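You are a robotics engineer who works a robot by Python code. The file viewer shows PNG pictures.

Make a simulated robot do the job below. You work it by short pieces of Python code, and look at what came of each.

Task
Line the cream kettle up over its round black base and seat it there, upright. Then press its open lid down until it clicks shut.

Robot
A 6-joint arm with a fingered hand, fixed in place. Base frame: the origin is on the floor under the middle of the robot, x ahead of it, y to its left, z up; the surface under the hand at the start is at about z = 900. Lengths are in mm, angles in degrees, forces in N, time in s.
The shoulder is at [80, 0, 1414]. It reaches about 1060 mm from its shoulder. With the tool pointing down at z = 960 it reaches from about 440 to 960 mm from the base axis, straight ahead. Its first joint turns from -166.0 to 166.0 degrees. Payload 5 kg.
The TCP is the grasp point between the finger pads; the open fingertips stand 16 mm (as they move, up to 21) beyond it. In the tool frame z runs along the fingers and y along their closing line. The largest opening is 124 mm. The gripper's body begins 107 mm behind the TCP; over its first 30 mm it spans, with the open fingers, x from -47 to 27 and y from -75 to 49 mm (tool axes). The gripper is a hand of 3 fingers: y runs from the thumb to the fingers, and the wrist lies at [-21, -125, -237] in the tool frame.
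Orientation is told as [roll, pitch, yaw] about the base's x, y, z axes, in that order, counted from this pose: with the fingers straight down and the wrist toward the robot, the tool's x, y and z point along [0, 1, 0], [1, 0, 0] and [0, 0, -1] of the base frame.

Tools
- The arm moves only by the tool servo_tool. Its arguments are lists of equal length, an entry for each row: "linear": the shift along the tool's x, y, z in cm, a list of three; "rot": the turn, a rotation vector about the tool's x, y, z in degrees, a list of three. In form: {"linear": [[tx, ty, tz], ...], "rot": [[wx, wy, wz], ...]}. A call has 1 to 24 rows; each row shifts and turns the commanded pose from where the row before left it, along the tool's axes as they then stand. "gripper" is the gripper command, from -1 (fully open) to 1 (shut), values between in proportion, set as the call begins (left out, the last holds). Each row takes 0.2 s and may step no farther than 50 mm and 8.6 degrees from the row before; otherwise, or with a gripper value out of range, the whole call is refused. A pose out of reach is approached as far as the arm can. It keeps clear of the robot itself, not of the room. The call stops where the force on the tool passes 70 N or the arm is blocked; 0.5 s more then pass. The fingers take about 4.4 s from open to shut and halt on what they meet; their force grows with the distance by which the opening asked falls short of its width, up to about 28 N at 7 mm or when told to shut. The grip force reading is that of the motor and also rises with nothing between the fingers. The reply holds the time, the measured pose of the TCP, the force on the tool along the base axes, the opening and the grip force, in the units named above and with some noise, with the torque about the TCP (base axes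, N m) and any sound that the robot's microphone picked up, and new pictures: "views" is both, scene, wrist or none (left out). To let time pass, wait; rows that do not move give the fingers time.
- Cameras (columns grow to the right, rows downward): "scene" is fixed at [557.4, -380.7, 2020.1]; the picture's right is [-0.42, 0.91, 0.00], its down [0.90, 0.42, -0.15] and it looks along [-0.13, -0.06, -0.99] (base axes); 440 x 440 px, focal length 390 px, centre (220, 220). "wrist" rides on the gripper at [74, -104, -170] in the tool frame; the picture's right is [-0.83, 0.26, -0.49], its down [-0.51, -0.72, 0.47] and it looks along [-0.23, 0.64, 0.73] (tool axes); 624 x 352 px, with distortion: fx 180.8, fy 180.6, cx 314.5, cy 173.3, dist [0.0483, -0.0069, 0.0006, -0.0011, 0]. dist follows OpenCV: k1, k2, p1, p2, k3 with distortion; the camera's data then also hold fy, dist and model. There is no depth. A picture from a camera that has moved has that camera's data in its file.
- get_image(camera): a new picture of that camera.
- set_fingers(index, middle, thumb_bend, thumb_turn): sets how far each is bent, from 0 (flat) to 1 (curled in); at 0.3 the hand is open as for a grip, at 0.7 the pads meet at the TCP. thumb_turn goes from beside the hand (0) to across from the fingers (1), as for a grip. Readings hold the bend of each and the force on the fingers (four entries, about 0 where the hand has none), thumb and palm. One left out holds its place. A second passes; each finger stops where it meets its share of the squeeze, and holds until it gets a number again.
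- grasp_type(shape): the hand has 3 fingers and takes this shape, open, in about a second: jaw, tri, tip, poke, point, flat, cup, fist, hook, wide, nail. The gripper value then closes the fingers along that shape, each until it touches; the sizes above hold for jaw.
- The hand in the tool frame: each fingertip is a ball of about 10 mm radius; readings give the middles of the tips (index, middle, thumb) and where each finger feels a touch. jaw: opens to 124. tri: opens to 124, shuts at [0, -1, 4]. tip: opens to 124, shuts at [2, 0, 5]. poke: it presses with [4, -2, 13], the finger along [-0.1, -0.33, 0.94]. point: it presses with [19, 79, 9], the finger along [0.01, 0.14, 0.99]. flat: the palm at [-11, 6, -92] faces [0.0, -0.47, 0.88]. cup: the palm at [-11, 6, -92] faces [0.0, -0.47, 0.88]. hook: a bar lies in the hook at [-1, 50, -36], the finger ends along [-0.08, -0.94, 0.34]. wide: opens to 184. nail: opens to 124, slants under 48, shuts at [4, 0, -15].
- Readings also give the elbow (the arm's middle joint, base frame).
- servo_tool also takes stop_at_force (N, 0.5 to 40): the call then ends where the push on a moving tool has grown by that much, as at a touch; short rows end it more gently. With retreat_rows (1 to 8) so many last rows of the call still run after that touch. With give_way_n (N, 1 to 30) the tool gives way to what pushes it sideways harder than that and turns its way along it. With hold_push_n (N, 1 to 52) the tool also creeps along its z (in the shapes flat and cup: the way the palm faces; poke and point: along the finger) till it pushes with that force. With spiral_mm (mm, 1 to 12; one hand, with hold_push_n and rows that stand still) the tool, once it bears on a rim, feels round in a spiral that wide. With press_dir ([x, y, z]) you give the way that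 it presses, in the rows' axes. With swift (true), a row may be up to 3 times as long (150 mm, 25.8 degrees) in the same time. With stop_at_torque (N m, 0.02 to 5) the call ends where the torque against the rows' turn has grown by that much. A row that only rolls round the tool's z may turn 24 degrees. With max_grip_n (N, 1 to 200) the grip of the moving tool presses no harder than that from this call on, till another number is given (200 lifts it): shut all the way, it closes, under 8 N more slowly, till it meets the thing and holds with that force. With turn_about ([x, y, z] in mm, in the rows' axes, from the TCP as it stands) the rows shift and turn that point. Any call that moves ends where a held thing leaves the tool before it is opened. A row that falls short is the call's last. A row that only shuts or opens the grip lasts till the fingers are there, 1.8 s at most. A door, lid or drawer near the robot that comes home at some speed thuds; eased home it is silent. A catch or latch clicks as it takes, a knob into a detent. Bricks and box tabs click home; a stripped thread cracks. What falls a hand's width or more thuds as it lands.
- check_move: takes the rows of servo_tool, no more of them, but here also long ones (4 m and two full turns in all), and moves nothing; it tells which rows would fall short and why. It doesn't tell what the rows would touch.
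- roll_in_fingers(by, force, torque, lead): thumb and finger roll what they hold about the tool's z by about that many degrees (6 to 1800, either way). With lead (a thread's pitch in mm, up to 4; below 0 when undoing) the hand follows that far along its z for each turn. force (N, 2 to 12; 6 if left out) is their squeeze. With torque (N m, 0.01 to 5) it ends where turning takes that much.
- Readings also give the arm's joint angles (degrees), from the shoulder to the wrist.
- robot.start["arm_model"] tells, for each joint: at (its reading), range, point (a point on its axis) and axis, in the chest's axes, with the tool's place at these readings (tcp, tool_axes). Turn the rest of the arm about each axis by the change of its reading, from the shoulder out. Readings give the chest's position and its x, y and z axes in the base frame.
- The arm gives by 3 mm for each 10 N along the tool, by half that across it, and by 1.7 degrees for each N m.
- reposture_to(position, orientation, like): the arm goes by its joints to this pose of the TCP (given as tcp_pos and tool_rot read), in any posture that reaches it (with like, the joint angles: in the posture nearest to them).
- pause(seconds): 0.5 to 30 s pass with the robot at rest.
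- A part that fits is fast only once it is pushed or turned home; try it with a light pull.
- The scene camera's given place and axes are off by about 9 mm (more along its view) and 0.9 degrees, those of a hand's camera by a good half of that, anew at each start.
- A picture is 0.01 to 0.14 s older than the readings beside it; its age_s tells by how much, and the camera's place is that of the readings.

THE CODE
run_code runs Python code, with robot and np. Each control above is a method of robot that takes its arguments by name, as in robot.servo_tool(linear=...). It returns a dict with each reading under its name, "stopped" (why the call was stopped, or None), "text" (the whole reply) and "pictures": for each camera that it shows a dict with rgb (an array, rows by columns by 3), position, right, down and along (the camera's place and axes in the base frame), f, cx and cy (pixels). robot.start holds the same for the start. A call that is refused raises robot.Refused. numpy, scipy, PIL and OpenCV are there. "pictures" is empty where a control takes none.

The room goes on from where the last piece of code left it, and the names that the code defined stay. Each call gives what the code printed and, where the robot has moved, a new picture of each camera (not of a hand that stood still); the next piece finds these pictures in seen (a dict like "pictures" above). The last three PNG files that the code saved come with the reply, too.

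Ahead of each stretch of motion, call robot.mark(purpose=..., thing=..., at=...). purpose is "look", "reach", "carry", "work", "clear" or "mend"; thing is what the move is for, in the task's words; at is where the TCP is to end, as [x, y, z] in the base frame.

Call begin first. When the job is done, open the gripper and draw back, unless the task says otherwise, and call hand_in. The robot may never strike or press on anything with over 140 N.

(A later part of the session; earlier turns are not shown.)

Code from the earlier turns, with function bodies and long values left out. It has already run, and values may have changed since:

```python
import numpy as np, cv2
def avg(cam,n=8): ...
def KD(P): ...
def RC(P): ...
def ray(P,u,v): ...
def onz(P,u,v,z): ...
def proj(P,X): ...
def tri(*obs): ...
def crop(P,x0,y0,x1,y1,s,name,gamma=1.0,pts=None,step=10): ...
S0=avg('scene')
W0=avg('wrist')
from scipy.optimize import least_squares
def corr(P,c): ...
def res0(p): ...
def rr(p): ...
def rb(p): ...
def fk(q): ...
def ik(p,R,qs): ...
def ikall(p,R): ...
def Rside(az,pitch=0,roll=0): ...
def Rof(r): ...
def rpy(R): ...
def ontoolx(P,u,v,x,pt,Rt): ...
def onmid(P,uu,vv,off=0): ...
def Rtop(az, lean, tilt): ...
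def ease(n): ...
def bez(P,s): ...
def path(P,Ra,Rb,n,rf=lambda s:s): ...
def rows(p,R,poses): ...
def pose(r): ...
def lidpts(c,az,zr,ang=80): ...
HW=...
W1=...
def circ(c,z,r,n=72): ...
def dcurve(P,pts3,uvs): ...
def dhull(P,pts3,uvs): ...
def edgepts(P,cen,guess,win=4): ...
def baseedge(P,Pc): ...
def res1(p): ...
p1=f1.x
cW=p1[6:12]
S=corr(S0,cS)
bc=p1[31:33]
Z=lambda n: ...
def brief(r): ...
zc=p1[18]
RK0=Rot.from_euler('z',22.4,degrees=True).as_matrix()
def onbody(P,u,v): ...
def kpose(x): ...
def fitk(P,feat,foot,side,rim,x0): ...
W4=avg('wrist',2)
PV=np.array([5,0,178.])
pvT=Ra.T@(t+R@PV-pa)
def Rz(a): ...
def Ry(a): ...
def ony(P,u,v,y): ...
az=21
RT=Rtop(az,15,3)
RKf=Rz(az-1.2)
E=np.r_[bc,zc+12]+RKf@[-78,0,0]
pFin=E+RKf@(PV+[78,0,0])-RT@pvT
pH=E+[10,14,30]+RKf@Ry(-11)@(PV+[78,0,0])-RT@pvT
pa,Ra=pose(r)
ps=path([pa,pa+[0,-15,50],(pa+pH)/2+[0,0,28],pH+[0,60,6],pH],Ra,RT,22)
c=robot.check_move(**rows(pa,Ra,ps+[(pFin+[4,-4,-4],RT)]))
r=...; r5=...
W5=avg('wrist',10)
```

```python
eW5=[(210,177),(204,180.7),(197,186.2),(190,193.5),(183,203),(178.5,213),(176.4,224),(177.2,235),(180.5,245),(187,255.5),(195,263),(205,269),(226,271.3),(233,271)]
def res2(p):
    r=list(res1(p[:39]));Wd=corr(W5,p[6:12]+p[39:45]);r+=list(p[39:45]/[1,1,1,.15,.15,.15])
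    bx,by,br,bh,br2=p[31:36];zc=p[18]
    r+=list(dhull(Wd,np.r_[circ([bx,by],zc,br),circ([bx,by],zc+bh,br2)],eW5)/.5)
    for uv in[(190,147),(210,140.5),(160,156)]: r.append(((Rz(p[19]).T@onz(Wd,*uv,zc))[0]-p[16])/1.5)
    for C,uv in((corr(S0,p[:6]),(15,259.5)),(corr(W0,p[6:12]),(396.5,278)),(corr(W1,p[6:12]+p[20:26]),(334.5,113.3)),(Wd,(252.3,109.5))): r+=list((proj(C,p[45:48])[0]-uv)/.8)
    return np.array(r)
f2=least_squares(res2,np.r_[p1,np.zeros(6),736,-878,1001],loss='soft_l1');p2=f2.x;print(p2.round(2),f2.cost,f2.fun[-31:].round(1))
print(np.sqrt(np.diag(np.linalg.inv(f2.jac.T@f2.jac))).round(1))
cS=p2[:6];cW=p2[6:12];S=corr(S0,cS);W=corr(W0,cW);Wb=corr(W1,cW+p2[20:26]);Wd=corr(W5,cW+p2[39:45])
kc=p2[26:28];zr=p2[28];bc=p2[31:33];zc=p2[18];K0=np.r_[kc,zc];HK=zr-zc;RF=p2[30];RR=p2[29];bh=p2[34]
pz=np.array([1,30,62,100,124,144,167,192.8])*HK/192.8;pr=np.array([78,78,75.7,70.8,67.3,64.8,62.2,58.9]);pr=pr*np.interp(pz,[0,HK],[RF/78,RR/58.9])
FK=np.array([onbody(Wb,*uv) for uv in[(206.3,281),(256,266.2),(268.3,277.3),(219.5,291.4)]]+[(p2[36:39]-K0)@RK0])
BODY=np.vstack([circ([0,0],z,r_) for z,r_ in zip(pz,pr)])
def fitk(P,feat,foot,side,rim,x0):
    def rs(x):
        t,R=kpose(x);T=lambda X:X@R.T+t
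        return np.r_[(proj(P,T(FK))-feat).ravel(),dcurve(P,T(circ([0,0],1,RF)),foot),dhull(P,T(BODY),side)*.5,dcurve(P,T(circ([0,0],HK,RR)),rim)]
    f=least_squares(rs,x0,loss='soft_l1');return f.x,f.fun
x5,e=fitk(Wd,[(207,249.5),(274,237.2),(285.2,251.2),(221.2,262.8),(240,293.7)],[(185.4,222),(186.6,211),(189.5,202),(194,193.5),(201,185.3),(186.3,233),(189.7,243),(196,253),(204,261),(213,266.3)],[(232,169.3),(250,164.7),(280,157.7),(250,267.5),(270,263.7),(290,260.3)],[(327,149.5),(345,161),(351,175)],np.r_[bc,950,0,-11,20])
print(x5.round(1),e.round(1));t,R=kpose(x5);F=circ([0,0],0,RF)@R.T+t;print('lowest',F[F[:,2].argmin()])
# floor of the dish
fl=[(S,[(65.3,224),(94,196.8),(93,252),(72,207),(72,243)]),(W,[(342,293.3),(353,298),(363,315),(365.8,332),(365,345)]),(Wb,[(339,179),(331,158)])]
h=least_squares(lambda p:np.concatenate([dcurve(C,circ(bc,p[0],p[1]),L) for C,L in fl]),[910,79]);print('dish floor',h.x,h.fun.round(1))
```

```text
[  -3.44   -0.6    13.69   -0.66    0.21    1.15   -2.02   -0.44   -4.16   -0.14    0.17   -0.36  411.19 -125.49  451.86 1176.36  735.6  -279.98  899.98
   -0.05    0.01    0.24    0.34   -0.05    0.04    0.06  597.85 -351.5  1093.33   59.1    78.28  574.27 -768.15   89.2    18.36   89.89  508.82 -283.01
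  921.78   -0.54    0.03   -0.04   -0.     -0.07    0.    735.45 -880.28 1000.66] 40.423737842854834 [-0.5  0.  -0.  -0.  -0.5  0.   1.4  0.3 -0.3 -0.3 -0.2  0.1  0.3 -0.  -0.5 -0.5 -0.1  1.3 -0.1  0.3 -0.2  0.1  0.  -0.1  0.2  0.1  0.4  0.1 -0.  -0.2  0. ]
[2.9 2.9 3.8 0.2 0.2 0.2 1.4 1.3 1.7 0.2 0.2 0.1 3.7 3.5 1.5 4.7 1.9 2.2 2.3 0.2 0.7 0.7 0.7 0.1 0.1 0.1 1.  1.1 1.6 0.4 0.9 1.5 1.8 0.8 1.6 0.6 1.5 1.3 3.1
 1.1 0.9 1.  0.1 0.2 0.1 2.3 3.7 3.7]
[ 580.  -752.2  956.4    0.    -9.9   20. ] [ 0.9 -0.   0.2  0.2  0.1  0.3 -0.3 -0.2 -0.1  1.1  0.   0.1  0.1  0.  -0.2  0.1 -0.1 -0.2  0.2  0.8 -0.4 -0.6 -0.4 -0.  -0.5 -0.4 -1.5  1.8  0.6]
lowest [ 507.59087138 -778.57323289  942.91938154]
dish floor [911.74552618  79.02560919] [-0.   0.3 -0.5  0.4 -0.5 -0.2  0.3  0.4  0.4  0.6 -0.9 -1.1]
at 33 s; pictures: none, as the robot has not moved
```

```python
pa,Ra=pose(r5);t,R=kpose(x5);PV=np.array([5,0,180.]);pvT=Ra.T@(t+R@PV-pa)
RKf=Rz(20);E=np.r_[bc,911.8]+RKf@[-RF,0,0]
tc=lambda th,du=0,dz=0:E+RKf@[du,0,dz]+RKf@Ry(-th)@(PV+[RF,0,0])-Ra@pvT
pT=tc(9.9,3);pFin=tc(0,0,-1.5);print(pa,pT,pFin,ik(pFin,Ra,[55,60,45,-10,-60,0]))
ps=path([pa,np.r_[pT[:2],pa[2]-8],pT],Ra,Ra,7)+[(tc(9.9*(1-s),3*(1-s),-1.5*s),Ra) for s in ease(9)]
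rw=rows(pa,Ra,ps+[ps[-1]]*2);c=robot.check_move(**rw);print(c['text'])
if 'every row' in c['text']:
    robot.mark(purpose='carry',thing='cream kettle',at=pFin.round().tolist())
    r=robot.servo_tool(**rw);brief(r)
    W6=avg('wrist',6);S6=avg('scene',4);r6=r
    Wc=corr(W6,cW+p2[39:45])
    crop(W6,160,120,400,330,6,'b.png',.6,step=10,pts=[(proj(Wc,circ(bc,zc,89.2,36)),(255,0,0)),(proj(Wc,circ(bc,zc+18.4,89.9,36)),(0,255,0)),(proj(Wc,np.r_[FK,circ([0,0],HK,RR,36)]@RKf.T+np.r_[bc,911.8]),(0,0,255))])
    crop(S6,10,110,190,290,7,'a.png',.6)
```

```text
[ 544.2 -748.  1126.1] [ 540.13493055 -763.18801438 1094.96758929] [ 567.56211663 -753.20533503 1081.8288651 ] (array([ 52.0606875 ,  71.07153135,  24.09214253, -26.09967436, -61.05276605,  17.68697733]), np.float64(6.38922025964133e-13))
every row is in reach
fingertips at the last pose, as now bent (base frame): [[609.0, -827.0, 1085.0], [579.0, -833.0, 1087.0], [548.0, -702.0, 1073.0]]
{'t': 36.2, 'tcp_pos': [568.3, -751.9, 1089.2], 'tool_rot': [-15.6, -4.1, -68.9], 'contact_force': [-0.7, 2.3, 2.0], 'mean force': [-0.74, 2.07, 2.27], 'ft_torque': [-0.38, 0.29, -0.1], 'opening': 124.3, 'finger_force': 26.6, 'bend': [0.26, 0.27, 0.32, 0.99], 'finger forces': [13.1, 13.8, 0.0, 0.0, 27.7, 0.1], 'fingertips': [[11.3, 81.9, -2.0], [-19.1, 78.3, 3.9], [-1.6, -56.0, 6.2]], 'touch': [[10.6, 70.3, -21.3], [-17.1, 71.6, 3.1], [2.1, -42.1, -24.9]]} []
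at 36 s; pictures: scene, wrist, b.png, a.png
```

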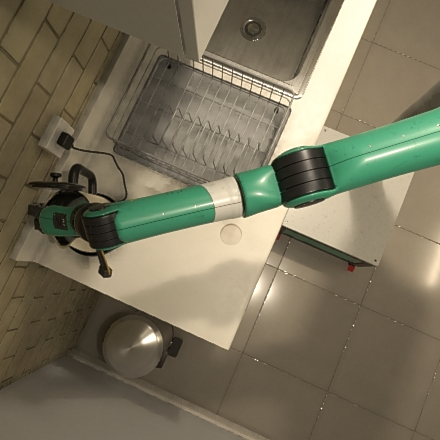

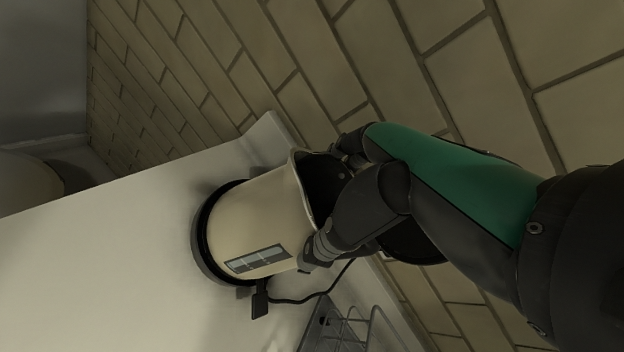

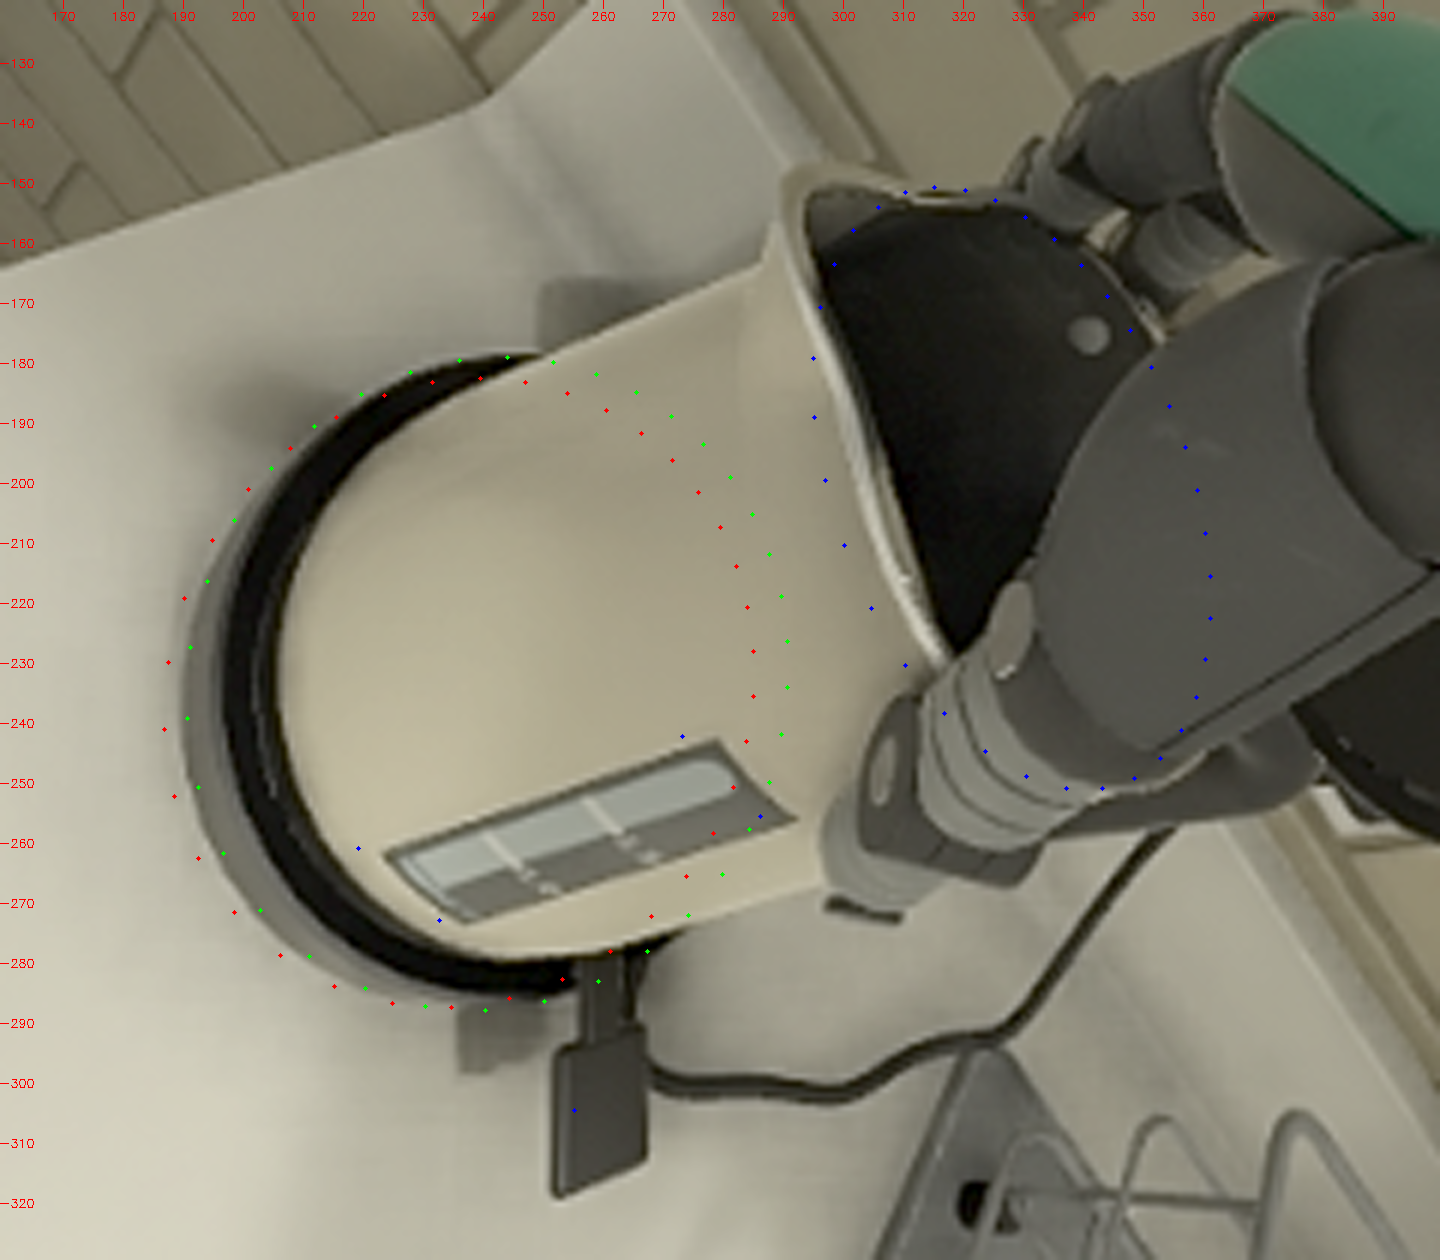

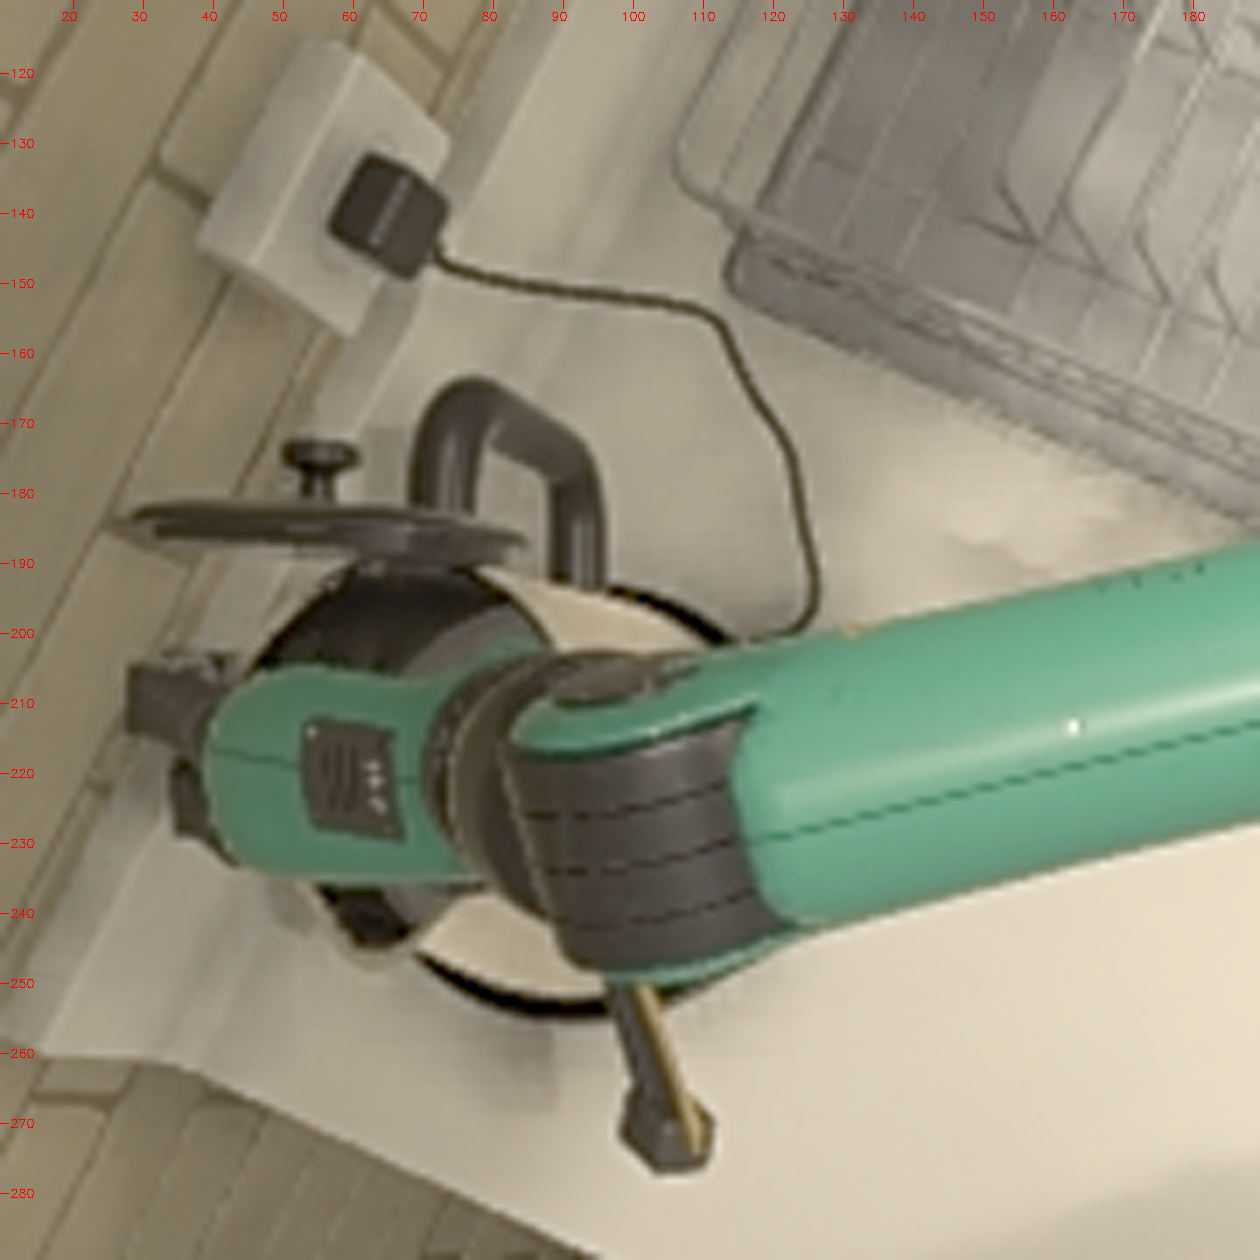

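```python
W6=avg('wrist',10);Wc=corr(W6,cW+p2[39:45])
def fitk2(P,feat,side,rim,x0):
    def rs(x):
        t,R=kpose(x);T=lambda X:X@R.T+t
        return np.r_[(proj(P,T(FK))-feat).ravel(),dhull(P,T(BODY),side)*.7,dcurve(P,T(circ([0,0],HK,RR)),rim)]
    f=least_squares(rs,x0,loss='soft_l1');return f.x,f.fun
x6,e=fitk2(Wc,[(223,262),(279,242.3),(292.8,255.8),(237,273.7),(259.8,304.2)],[(252,178.3),(268,171),(285,163.3),(275,273.5),(285,270.3),(295,267)],[(320,150.5),(328,152),(342,160.5),(352,172),(311,222),(315,229)],np.r_[bc,912,0,0,20])
print(x6.round(1),e.round(1))
eW6=[(245,178.2),(235,179),(225,182.3),(215,189),(205,199),(197,211),(191,225),(189.3,238),(191,251),(196,263),(205,274.5),(218,283),(244,286.3),(252,285.5)]
h=least_squares(lambda p:dhull(Wc,np.r_[circ(p,zc,89.2),circ(p,zc+18.4,89.9)],eW6),bc);print('base now',h.x,h.fun.round(1),'was',bc)
print('upstand px',proj(Wc,p2[45:48]),[onz(Wc,*uv,zc).round(1) for uv in[(160,163.5),(200,150.5),(230,140.5)]])
crop(W6,180,110,300,295,7,'b.png',.45,step=10)
D=dict(S6);D['rgb']=np.stack([S0['rgb'][...,1],S6['rgb'][...,1],S6['rgb'][...,1]],-1);crop(D,50,180,140,270,12,'a.png',.6)
```

```text
[ 572.  -769.9  916.7   -0.     0.    20.9] [ 0.6 -0.5 -0.1  0.6 -0.9  0.3  0.2 -0.4  0.1  0.  -1.  -0.5 -0.  -0.5 -0.6 -0.7 -0.3 -0.3  0.6  1.2  0.4  0.5]
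base now [ 573.42269713 -771.07670382] [ 0.6  0.8  0.7  0.2 -0.5 -0.9 -0.2  0.2  0.1  0.1  0.1  0.3  0.   0.5] was [ 574.2671631  -768.14751036]
upstand px [[265.71939669 110.88675856]] [array([ 735.8, -727. ,  900. ]), array([ 735.2, -788.6,  900. ]), array([ 734.8, -853.3,  900. ])]
at 36 s; pictures: b.png, a.png
```

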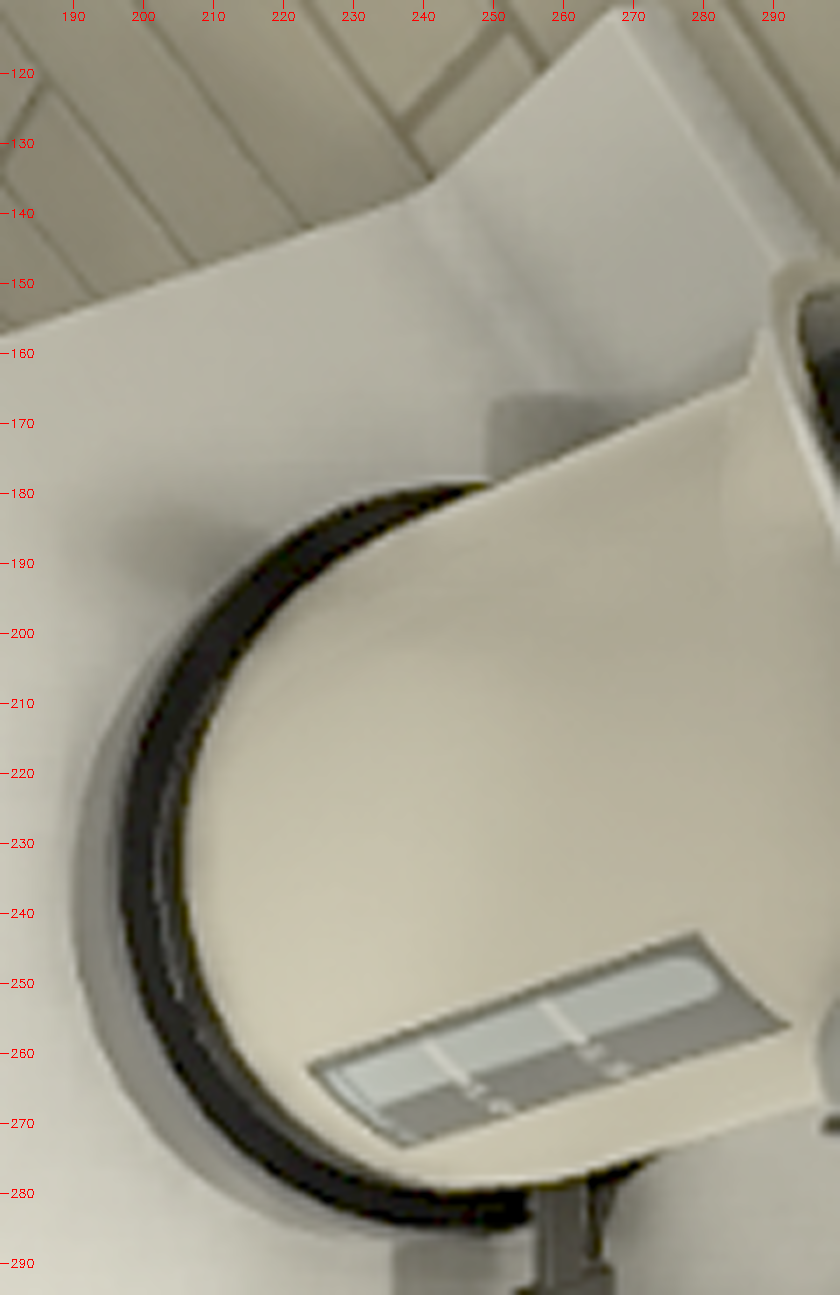

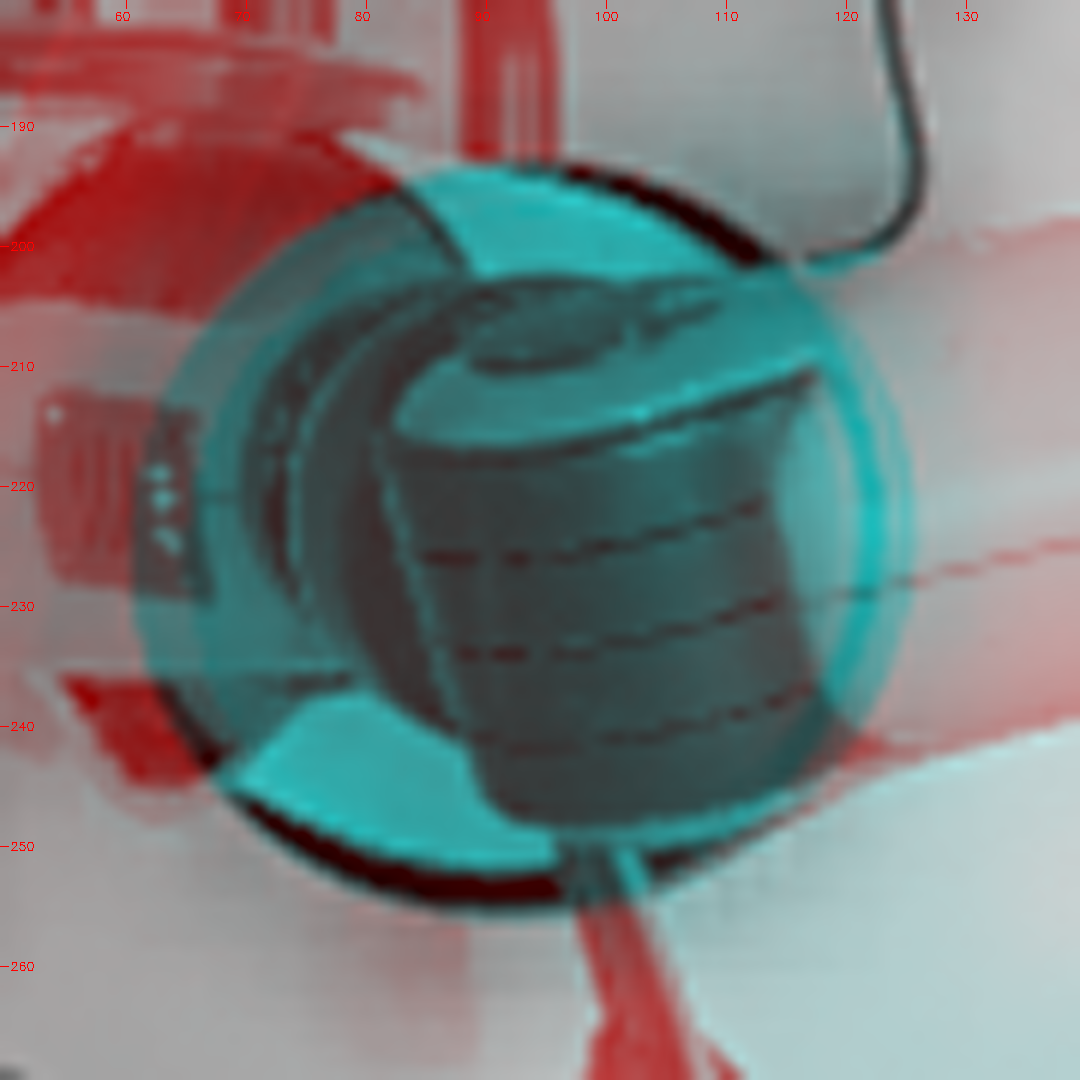

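```python
KC=np.array([573,-769,914.]);RK=Rz(20.9);KW=lambda u,v,h:KC+RK@np.array([u,v,h],float)
pa,Ra=pose(r6);R7=Rtop(22,13,10);p7=KW(14,12,252)
ps=[(pa,Ra)]*3+path([pa,pa+RK@[5,-3,30],p7],Ra,R7,7)
LP=lidpts(KC[:2],20.9,914+196)
print([round(min(np.linalg.norm(LP-(p+R@np.array(c)),axis=1).min()-r_ for c,r_ in HW)) for p,R in ps],min((p+R@[-16,120,-25])[1] for p,R in ps))
rw=rows(pa,Ra,ps);c=robot.check_move(**rw);print(c['text'])
if 'every row' in c['text']:
    robot.mark(purpose='clear',thing='cream kettle',at=p7.round().tolist())
    r=robot.servo_tool(**Z(1),gripper=-0.9);brief(r)
    if max(r['finger forces'])<1.5 and r['opening']>150:
        r=robot.servo_tool(**rows(pa,Ra,ps[3:]));brief(r)
        robot.mark(purpose='reach',thing='open lid',at=KW(-76,4,295).round().tolist())
        r=robot.grasp_type(shape='poke');brief(r)
    W7=avg('wrist',6);S7=avg('scene',4);r7=r
    Wc=corr(W7,cW)
    crop(W7,160,120,420,340,6,'b.png',.55,step=10,pts=[(proj(Wc,np.r_[FK,circ([0,0],HK,RR,36)]@RK.T+KC),(0,0,255)),(proj(Wc,LP[80:]),(255,0,0))])
    crop(S7,10,130,150,290,8,'a.png',.6,pts=[(proj(S,LP[80:]),(255,0,0))])
```

```text
[33, 33, 33, 33, 34, 33, 33, 38, 44, 47] -864.8022462984208
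every row is in reach
fingertips at the last pose, as now bent (base frame): [[623.0, -827.0, 1171.0], [592.0, -835.0, 1171.0], [558.0, -707.0, 1145.0]]
{'t': 38.5, 'tcp_pos': [568.2, -753.3, 1081.7], 'tool_rot': [-15.1, -3.0, -68.8], 'contact_force': [0.6, -0.2, 0.2], 'mean force': [-0.41, 1.05, 1.87], 'ft_torque': [-0.01, 0.01, 0.02], 'opening': 174.5, 'finger_force': 0.0, 'bend': [0.18, 0.19, 0.0, 1.0], 'finger forces': [0.1, 0.0, 0.0, 0.0, 0.0, 0.0], 'fingertips': [[8.3, 97.7, -15.1], [-15.5, 97.6, -13.4], [0.0, -97.9, -16.1]]} []
{'t': 40.4, 'tcp_pos': [581.1, -756.0, 1158.6], 'tool_rot': [-12.1, -9.0, -68.2], 'contact_force': [0.5, 0.5, -0.2], 'ft_torque': [0.02, -0.01, -0.04], 'opening': 174.5, 'finger_force': 0.0, 'bend': [0.18, 0.19, 0.0, 1.0], 'finger forces': [0.1, 0.0, 0.0, 0.0, 0.0, 0.0], 'fingertips': [[8.3, 97.7, -15.1], [-15.5, 97.6, -13.4], [0.0, -97.9, -16.1]]} []
{'t': 42.0, 'tcp_pos': [581.2, -756.0, 1158.8], 'tool_rot': [-12.1, -9.0, -68.2], 'contact_force': [-0.5, -0.2, -0.2], 'ft_torque': [0.01, -0.03, 0.0], 'opening': 0.0, 'finger_force': 0.2, 'bend': [0.67, 0.92, 1.0, 0.96], 'finger forces': [0.0, 0.1, 0.1, 0.0, 0.0, 0.0], 'fingertips': [[4.5, 9.9, 5.2], [-12.9, -4.3, -54.4], [13.3, -0.1, -48.0]]} []
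at 42 s; pictures: scene, wrist, b.png, a.png
```

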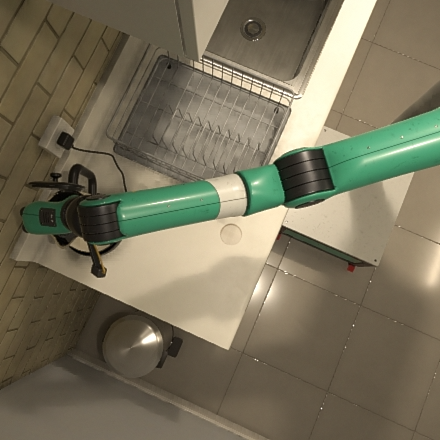

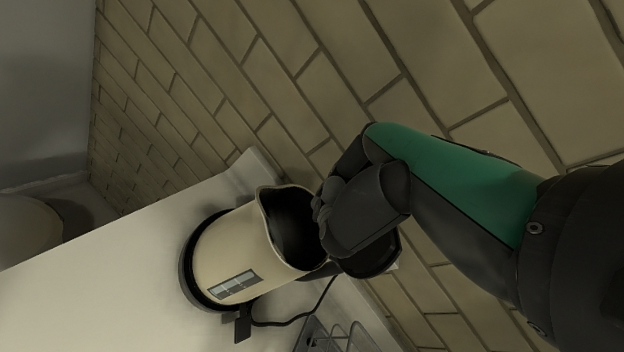

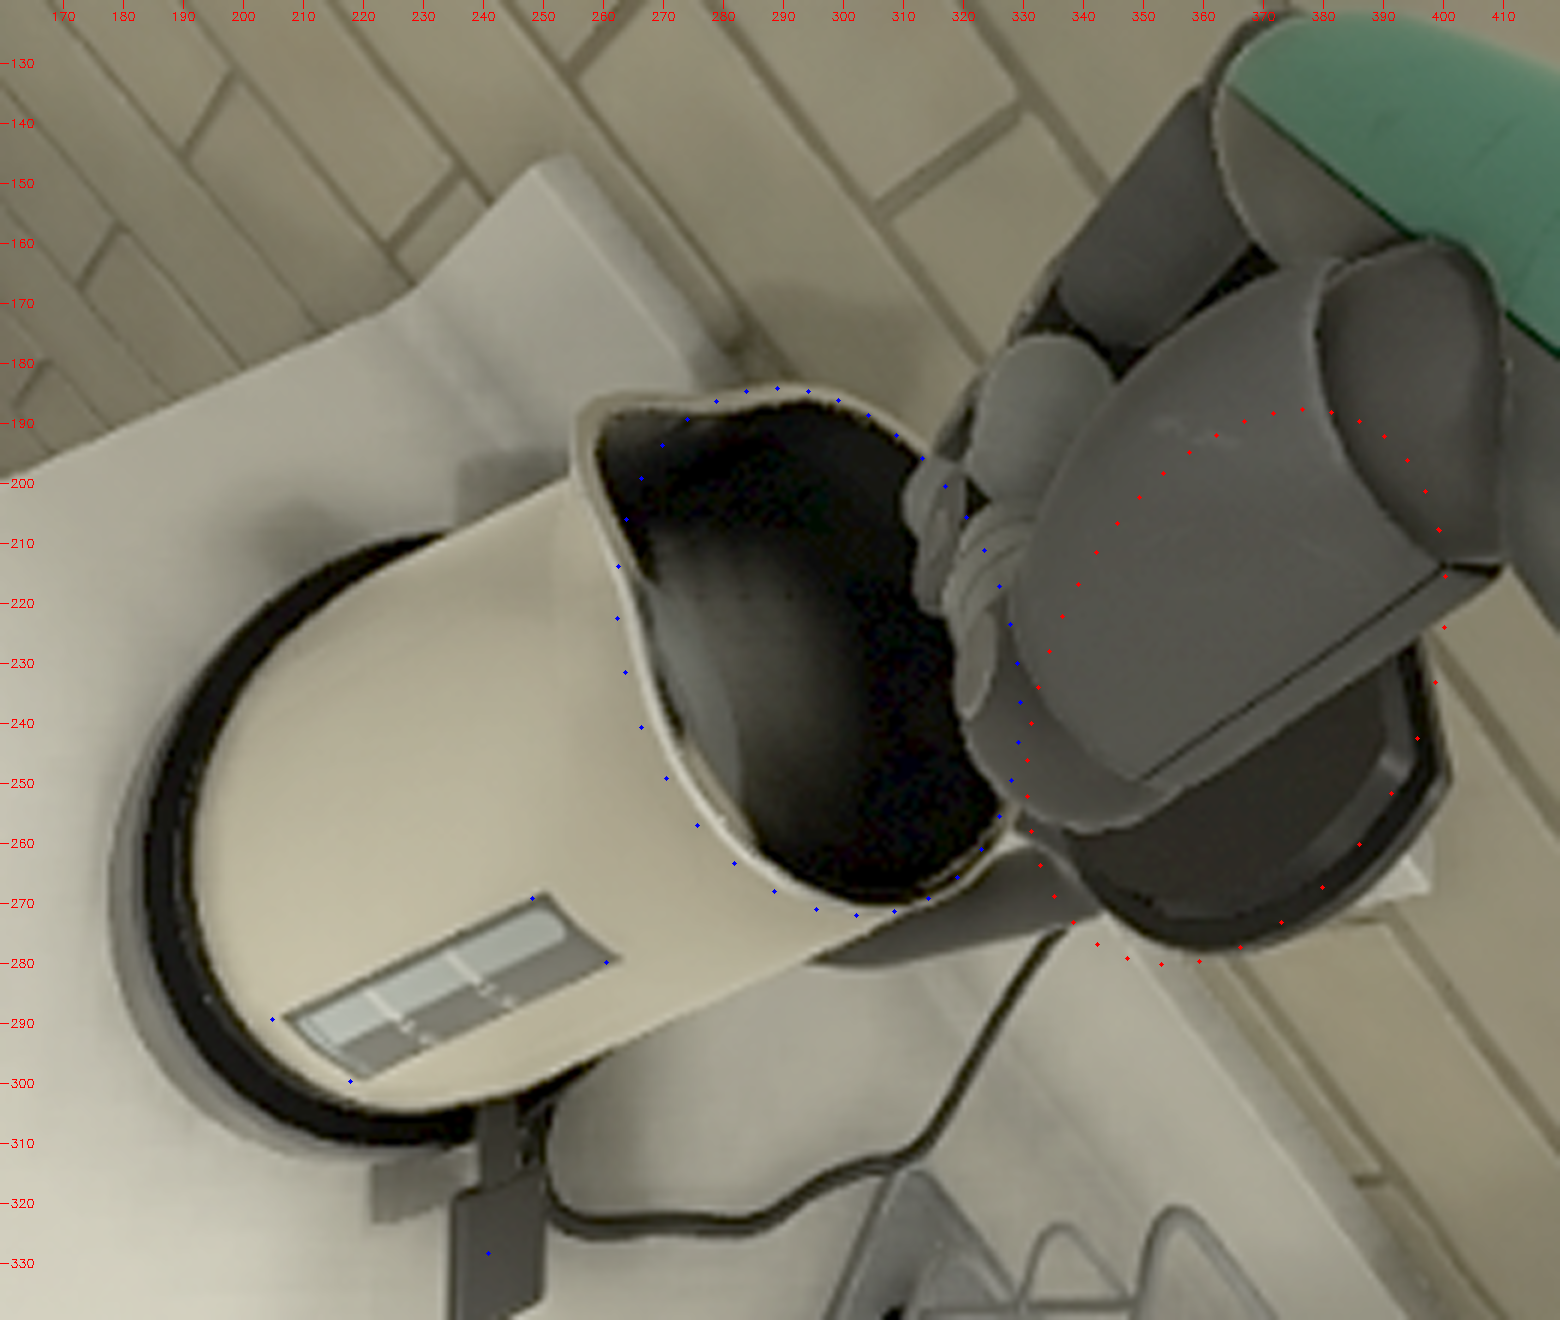

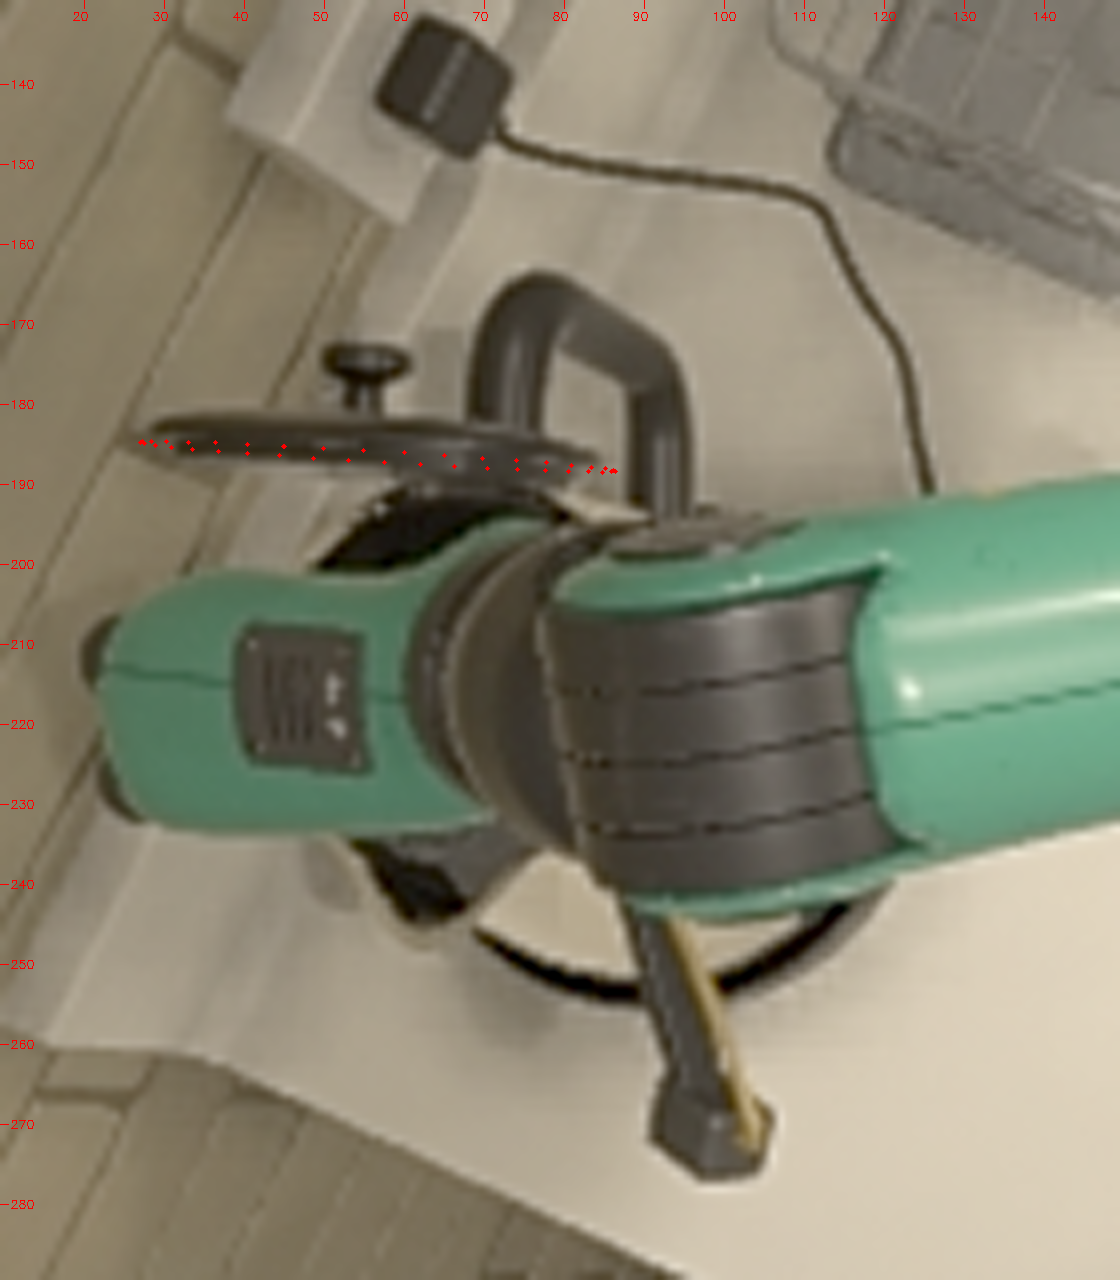

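```python
Wc=corr(W7,cW)
x7,e=fitk2(Wc,[(206,288.7),(250.8,267.7),(263.3,279),(219.5,299.5),(242.5,328)],[(234,208.5),(245,203.5),(254,199.3),(262,294.5),(280,286),(293,279.5)],[(291,183),(303,186.5),(313,194.5),(305,271.5),(295,270),(286,264.5),(277,255),(317,268),(325,260)],np.r_[bc,912,0,0,20])
print(x7.round(1),e.round(1))
eW7=[(230,208.2),(218,210.5),(205,218),(193,230),(183,245),(178.3,259),(177.5,270),(180,284),(187,297),(198,307),(212,312),(235,310.3)]
h=least_squares(lambda p:dhull(Wc,np.r_[circ(p,zc,89.2),circ(p,zc+18.4,89.9)],eW7),bc);print('base now',h.x,h.fun.round(1))
KC=x7[:3].copy();RK=Rz(x7[5])
def lidc(p):
    a=np.radians(p[3]);t=np.linspace(0,2*np.pi,72,endpoint=False)
    return np.array([p[0],0,p[1]])+p[2]*(np.outer(np.cos(t),[np.cos(a),0,np.sin(a)])+np.outer(np.sin(t),[0,1,0]))
l1=[(357,276),(366,282),(378,284.7),(392,283.3),(405,276.5),(415,268),(421.5,260)]
l7=[(337,263),(343,271),(351,276.5),(362,278.5),(375,275.5),(388,267),(400,252.5)]
def rl(p):
    L=lidc(p);return np.r_[dcurve(Wb,L@RK0.T+K0,l1),dcurve(Wc,L@RK.T+KC,l7),(proj(S,L[[18,54]]@RK0.T+K0)-[(254,274.7),(199.7,274)]).ravel(),(p[3]-80)/2]
h=least_squares(rl,[-50,258,60,80]);print('lid',h.x.round(1),h.fun.round(1))
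def toK(P,t,R): 
    Q=dict(P);Q['position']=R.T@(P['position']-t)
    for k in('right','down','along'):Q[k]=R.T@P[k]
    return Q
print('knob top',tri((toK(S,K0,RK0),226.8,261.7),(toK(S,KC,RK),55.3,172),(toK(W,K0,RK0),210.5,306)))
print('lid corner',tri((toK(W,K0,RK0),170,273),(toK(Wb,K0,RK0),421.5,259.5),(toK(Wc,KC,RK),401,249)))
print('dome',tri((toK(S,K0,RK0),226.8,269),(toK(S,KC,RK),55,181)))
```

```text
[ 571.9 -770.3  915.7    0.1   -0.    20.7] [ 0.6  0.1 -0.5  0.7 -0.6  0.3  0.  -0.4 -0.1  0.1 -0.4 -0.5 -0.5 -0.1 -0.  -0.2  0.9  0.4 -0.3  0.1  0.7  0.4  0.2 -0.1 -0.1]
base now [ 573.14394729 -771.91689084] [ 0.   0.6  0.3 -0.2 -0.1  0.1 -0.  -0.2 -0.3  0.1  0.4  0.2]
lid [-51.3 259.6  58.8  82.2] [-0.5 -0.1 -0.   0.3 -0.5 -0.6 -0.5  0.8 -0.  -0.2 -0.1  0.3  0.7  1.1  0.1 -0.1 -0.3 -0.7  1.1]
knob top (array([-77.3,  -1.2, 268.7]), [0.6, 0.3, 0.8])
lid corner (array([-43.6,  42.3, 302.1]), [0.9, 0.9, 0.9])
dome (array([-60. ,  -0.9, 263.7]), [2.0, 2.0])
at 42 s; pictures: none, as the robot has not moved
```

```python
KW=lambda u,v,h:KC+RK@np.array([u,v,h],float)
TIP=np.array([4.5,7,5.])
def lidpt(th,d,n,v=12):
    a=np.radians(th);return KW(-59+d*np.cos(a)-n*np.sin(a),v,200+d*np.sin(a)+n*np.cos(a))
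pa,Ra=pose(r7);R8=Rtop(24,-12,20);c0=pa+Ra@TIP;c8=lidpt(81,90,33)
ps=[(c-R@TIP,R) for c,R in path([c0,KW(12,10,350),KW(-82,12,375),c8],Ra,R8,14,lambda s:s**1.5)]
LP=np.array([lidpt(81,d,n,v) for d in range(0,103,6) for v in range(-58,59,6) for n in(-6,6) if (d-59)**2+v*v<60**2])
HP=[(TIP,10),((6,20,-25),12),((5,35,-60),14),((-16,10,-30),13),((-16,35,-45),13),((13,0,-48),12),((15,-25,-55),16),((-22,38,-92),16),((4,38,-92),16),((-15,-20,-125),30),((-21,-60,-155),42),((74,-104,-170),28)]
ds=[round(min(np.linalg.norm(LP-(p+R@np.array(c)),axis=1).min()-r_ for c,r_ in HP)) for p,R in ps];print(ds)
rw=rows(pa,Ra,ps);c=robot.check_move(**rw);print(c['text']);q,e=ik(*ps[-1],[55,60,45,-10,-60,0]);print(q,fk(q)[2].round())
if 'every row' in c['text'] and min(ds)>12:
    robot.mark(purpose='reach',thing='open lid',at=ps[-1][0].round().tolist())
    r=robot.servo_tool(**rw);brief(r);r8=r
    W8=avg('wrist',6);S8=avg('scene',4)
    crop(W8,200,140,400,340,7,'b.png',.5,step=10,pts=[(proj(corr(W8,cW),lidc(h.x)@RK.T+KC),(255,0,0))])
    crop(S8,0,130,150,290,8,'a.png',.6)
```

```text
[30, 26, 26, 30, 24, 25, 29, 30, 29, 26, 22, 19, 18, 17]
every row is in reach
fingertips at the last pose, as now bent (base frame): [[497.0, -789.0, 1210.0], [457.0, -772.0, 1258.0], [483.0, -765.0, 1258.0]]
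[ 67.41713942  54.43171808  70.49123974  11.61355602 -67.85550314   2.08239475] [[  80.    1. 1520.]
 [  80.    1. 1414.]
 [ 219. -332. 1204.]
 [ 265. -442. 1239.]
 [ 343. -632. 1382.]
 [ 378. -680. 1346.]]
{'t': 45.3, 'tcp_pos': [487.3, -782.7, 1212.3], 'tool_rot': [12.1, -20.0, -65.9], 'contact_force': [-0.5, 0.7, 2.0], 'ft_torque': [0.03, -0.06, 0.05], 'opening': 0.0, 'finger_force': 0.2, 'bend': [0.71, 0.93, 1.0, 1.0], 'finger forces': [1.6, 0.1, 0.0, 0.0, 0.0, 0.1], 'fingertips': [[4.0, 1.7, 3.8], [-13.0, -4.0, -56.1], [7.4, -4.7, -49.4]], 'touch': [[8.5, 5.9, 14.6], None, None]} []
at 45 s; pictures: scene, wrist, b.png, a.png
```

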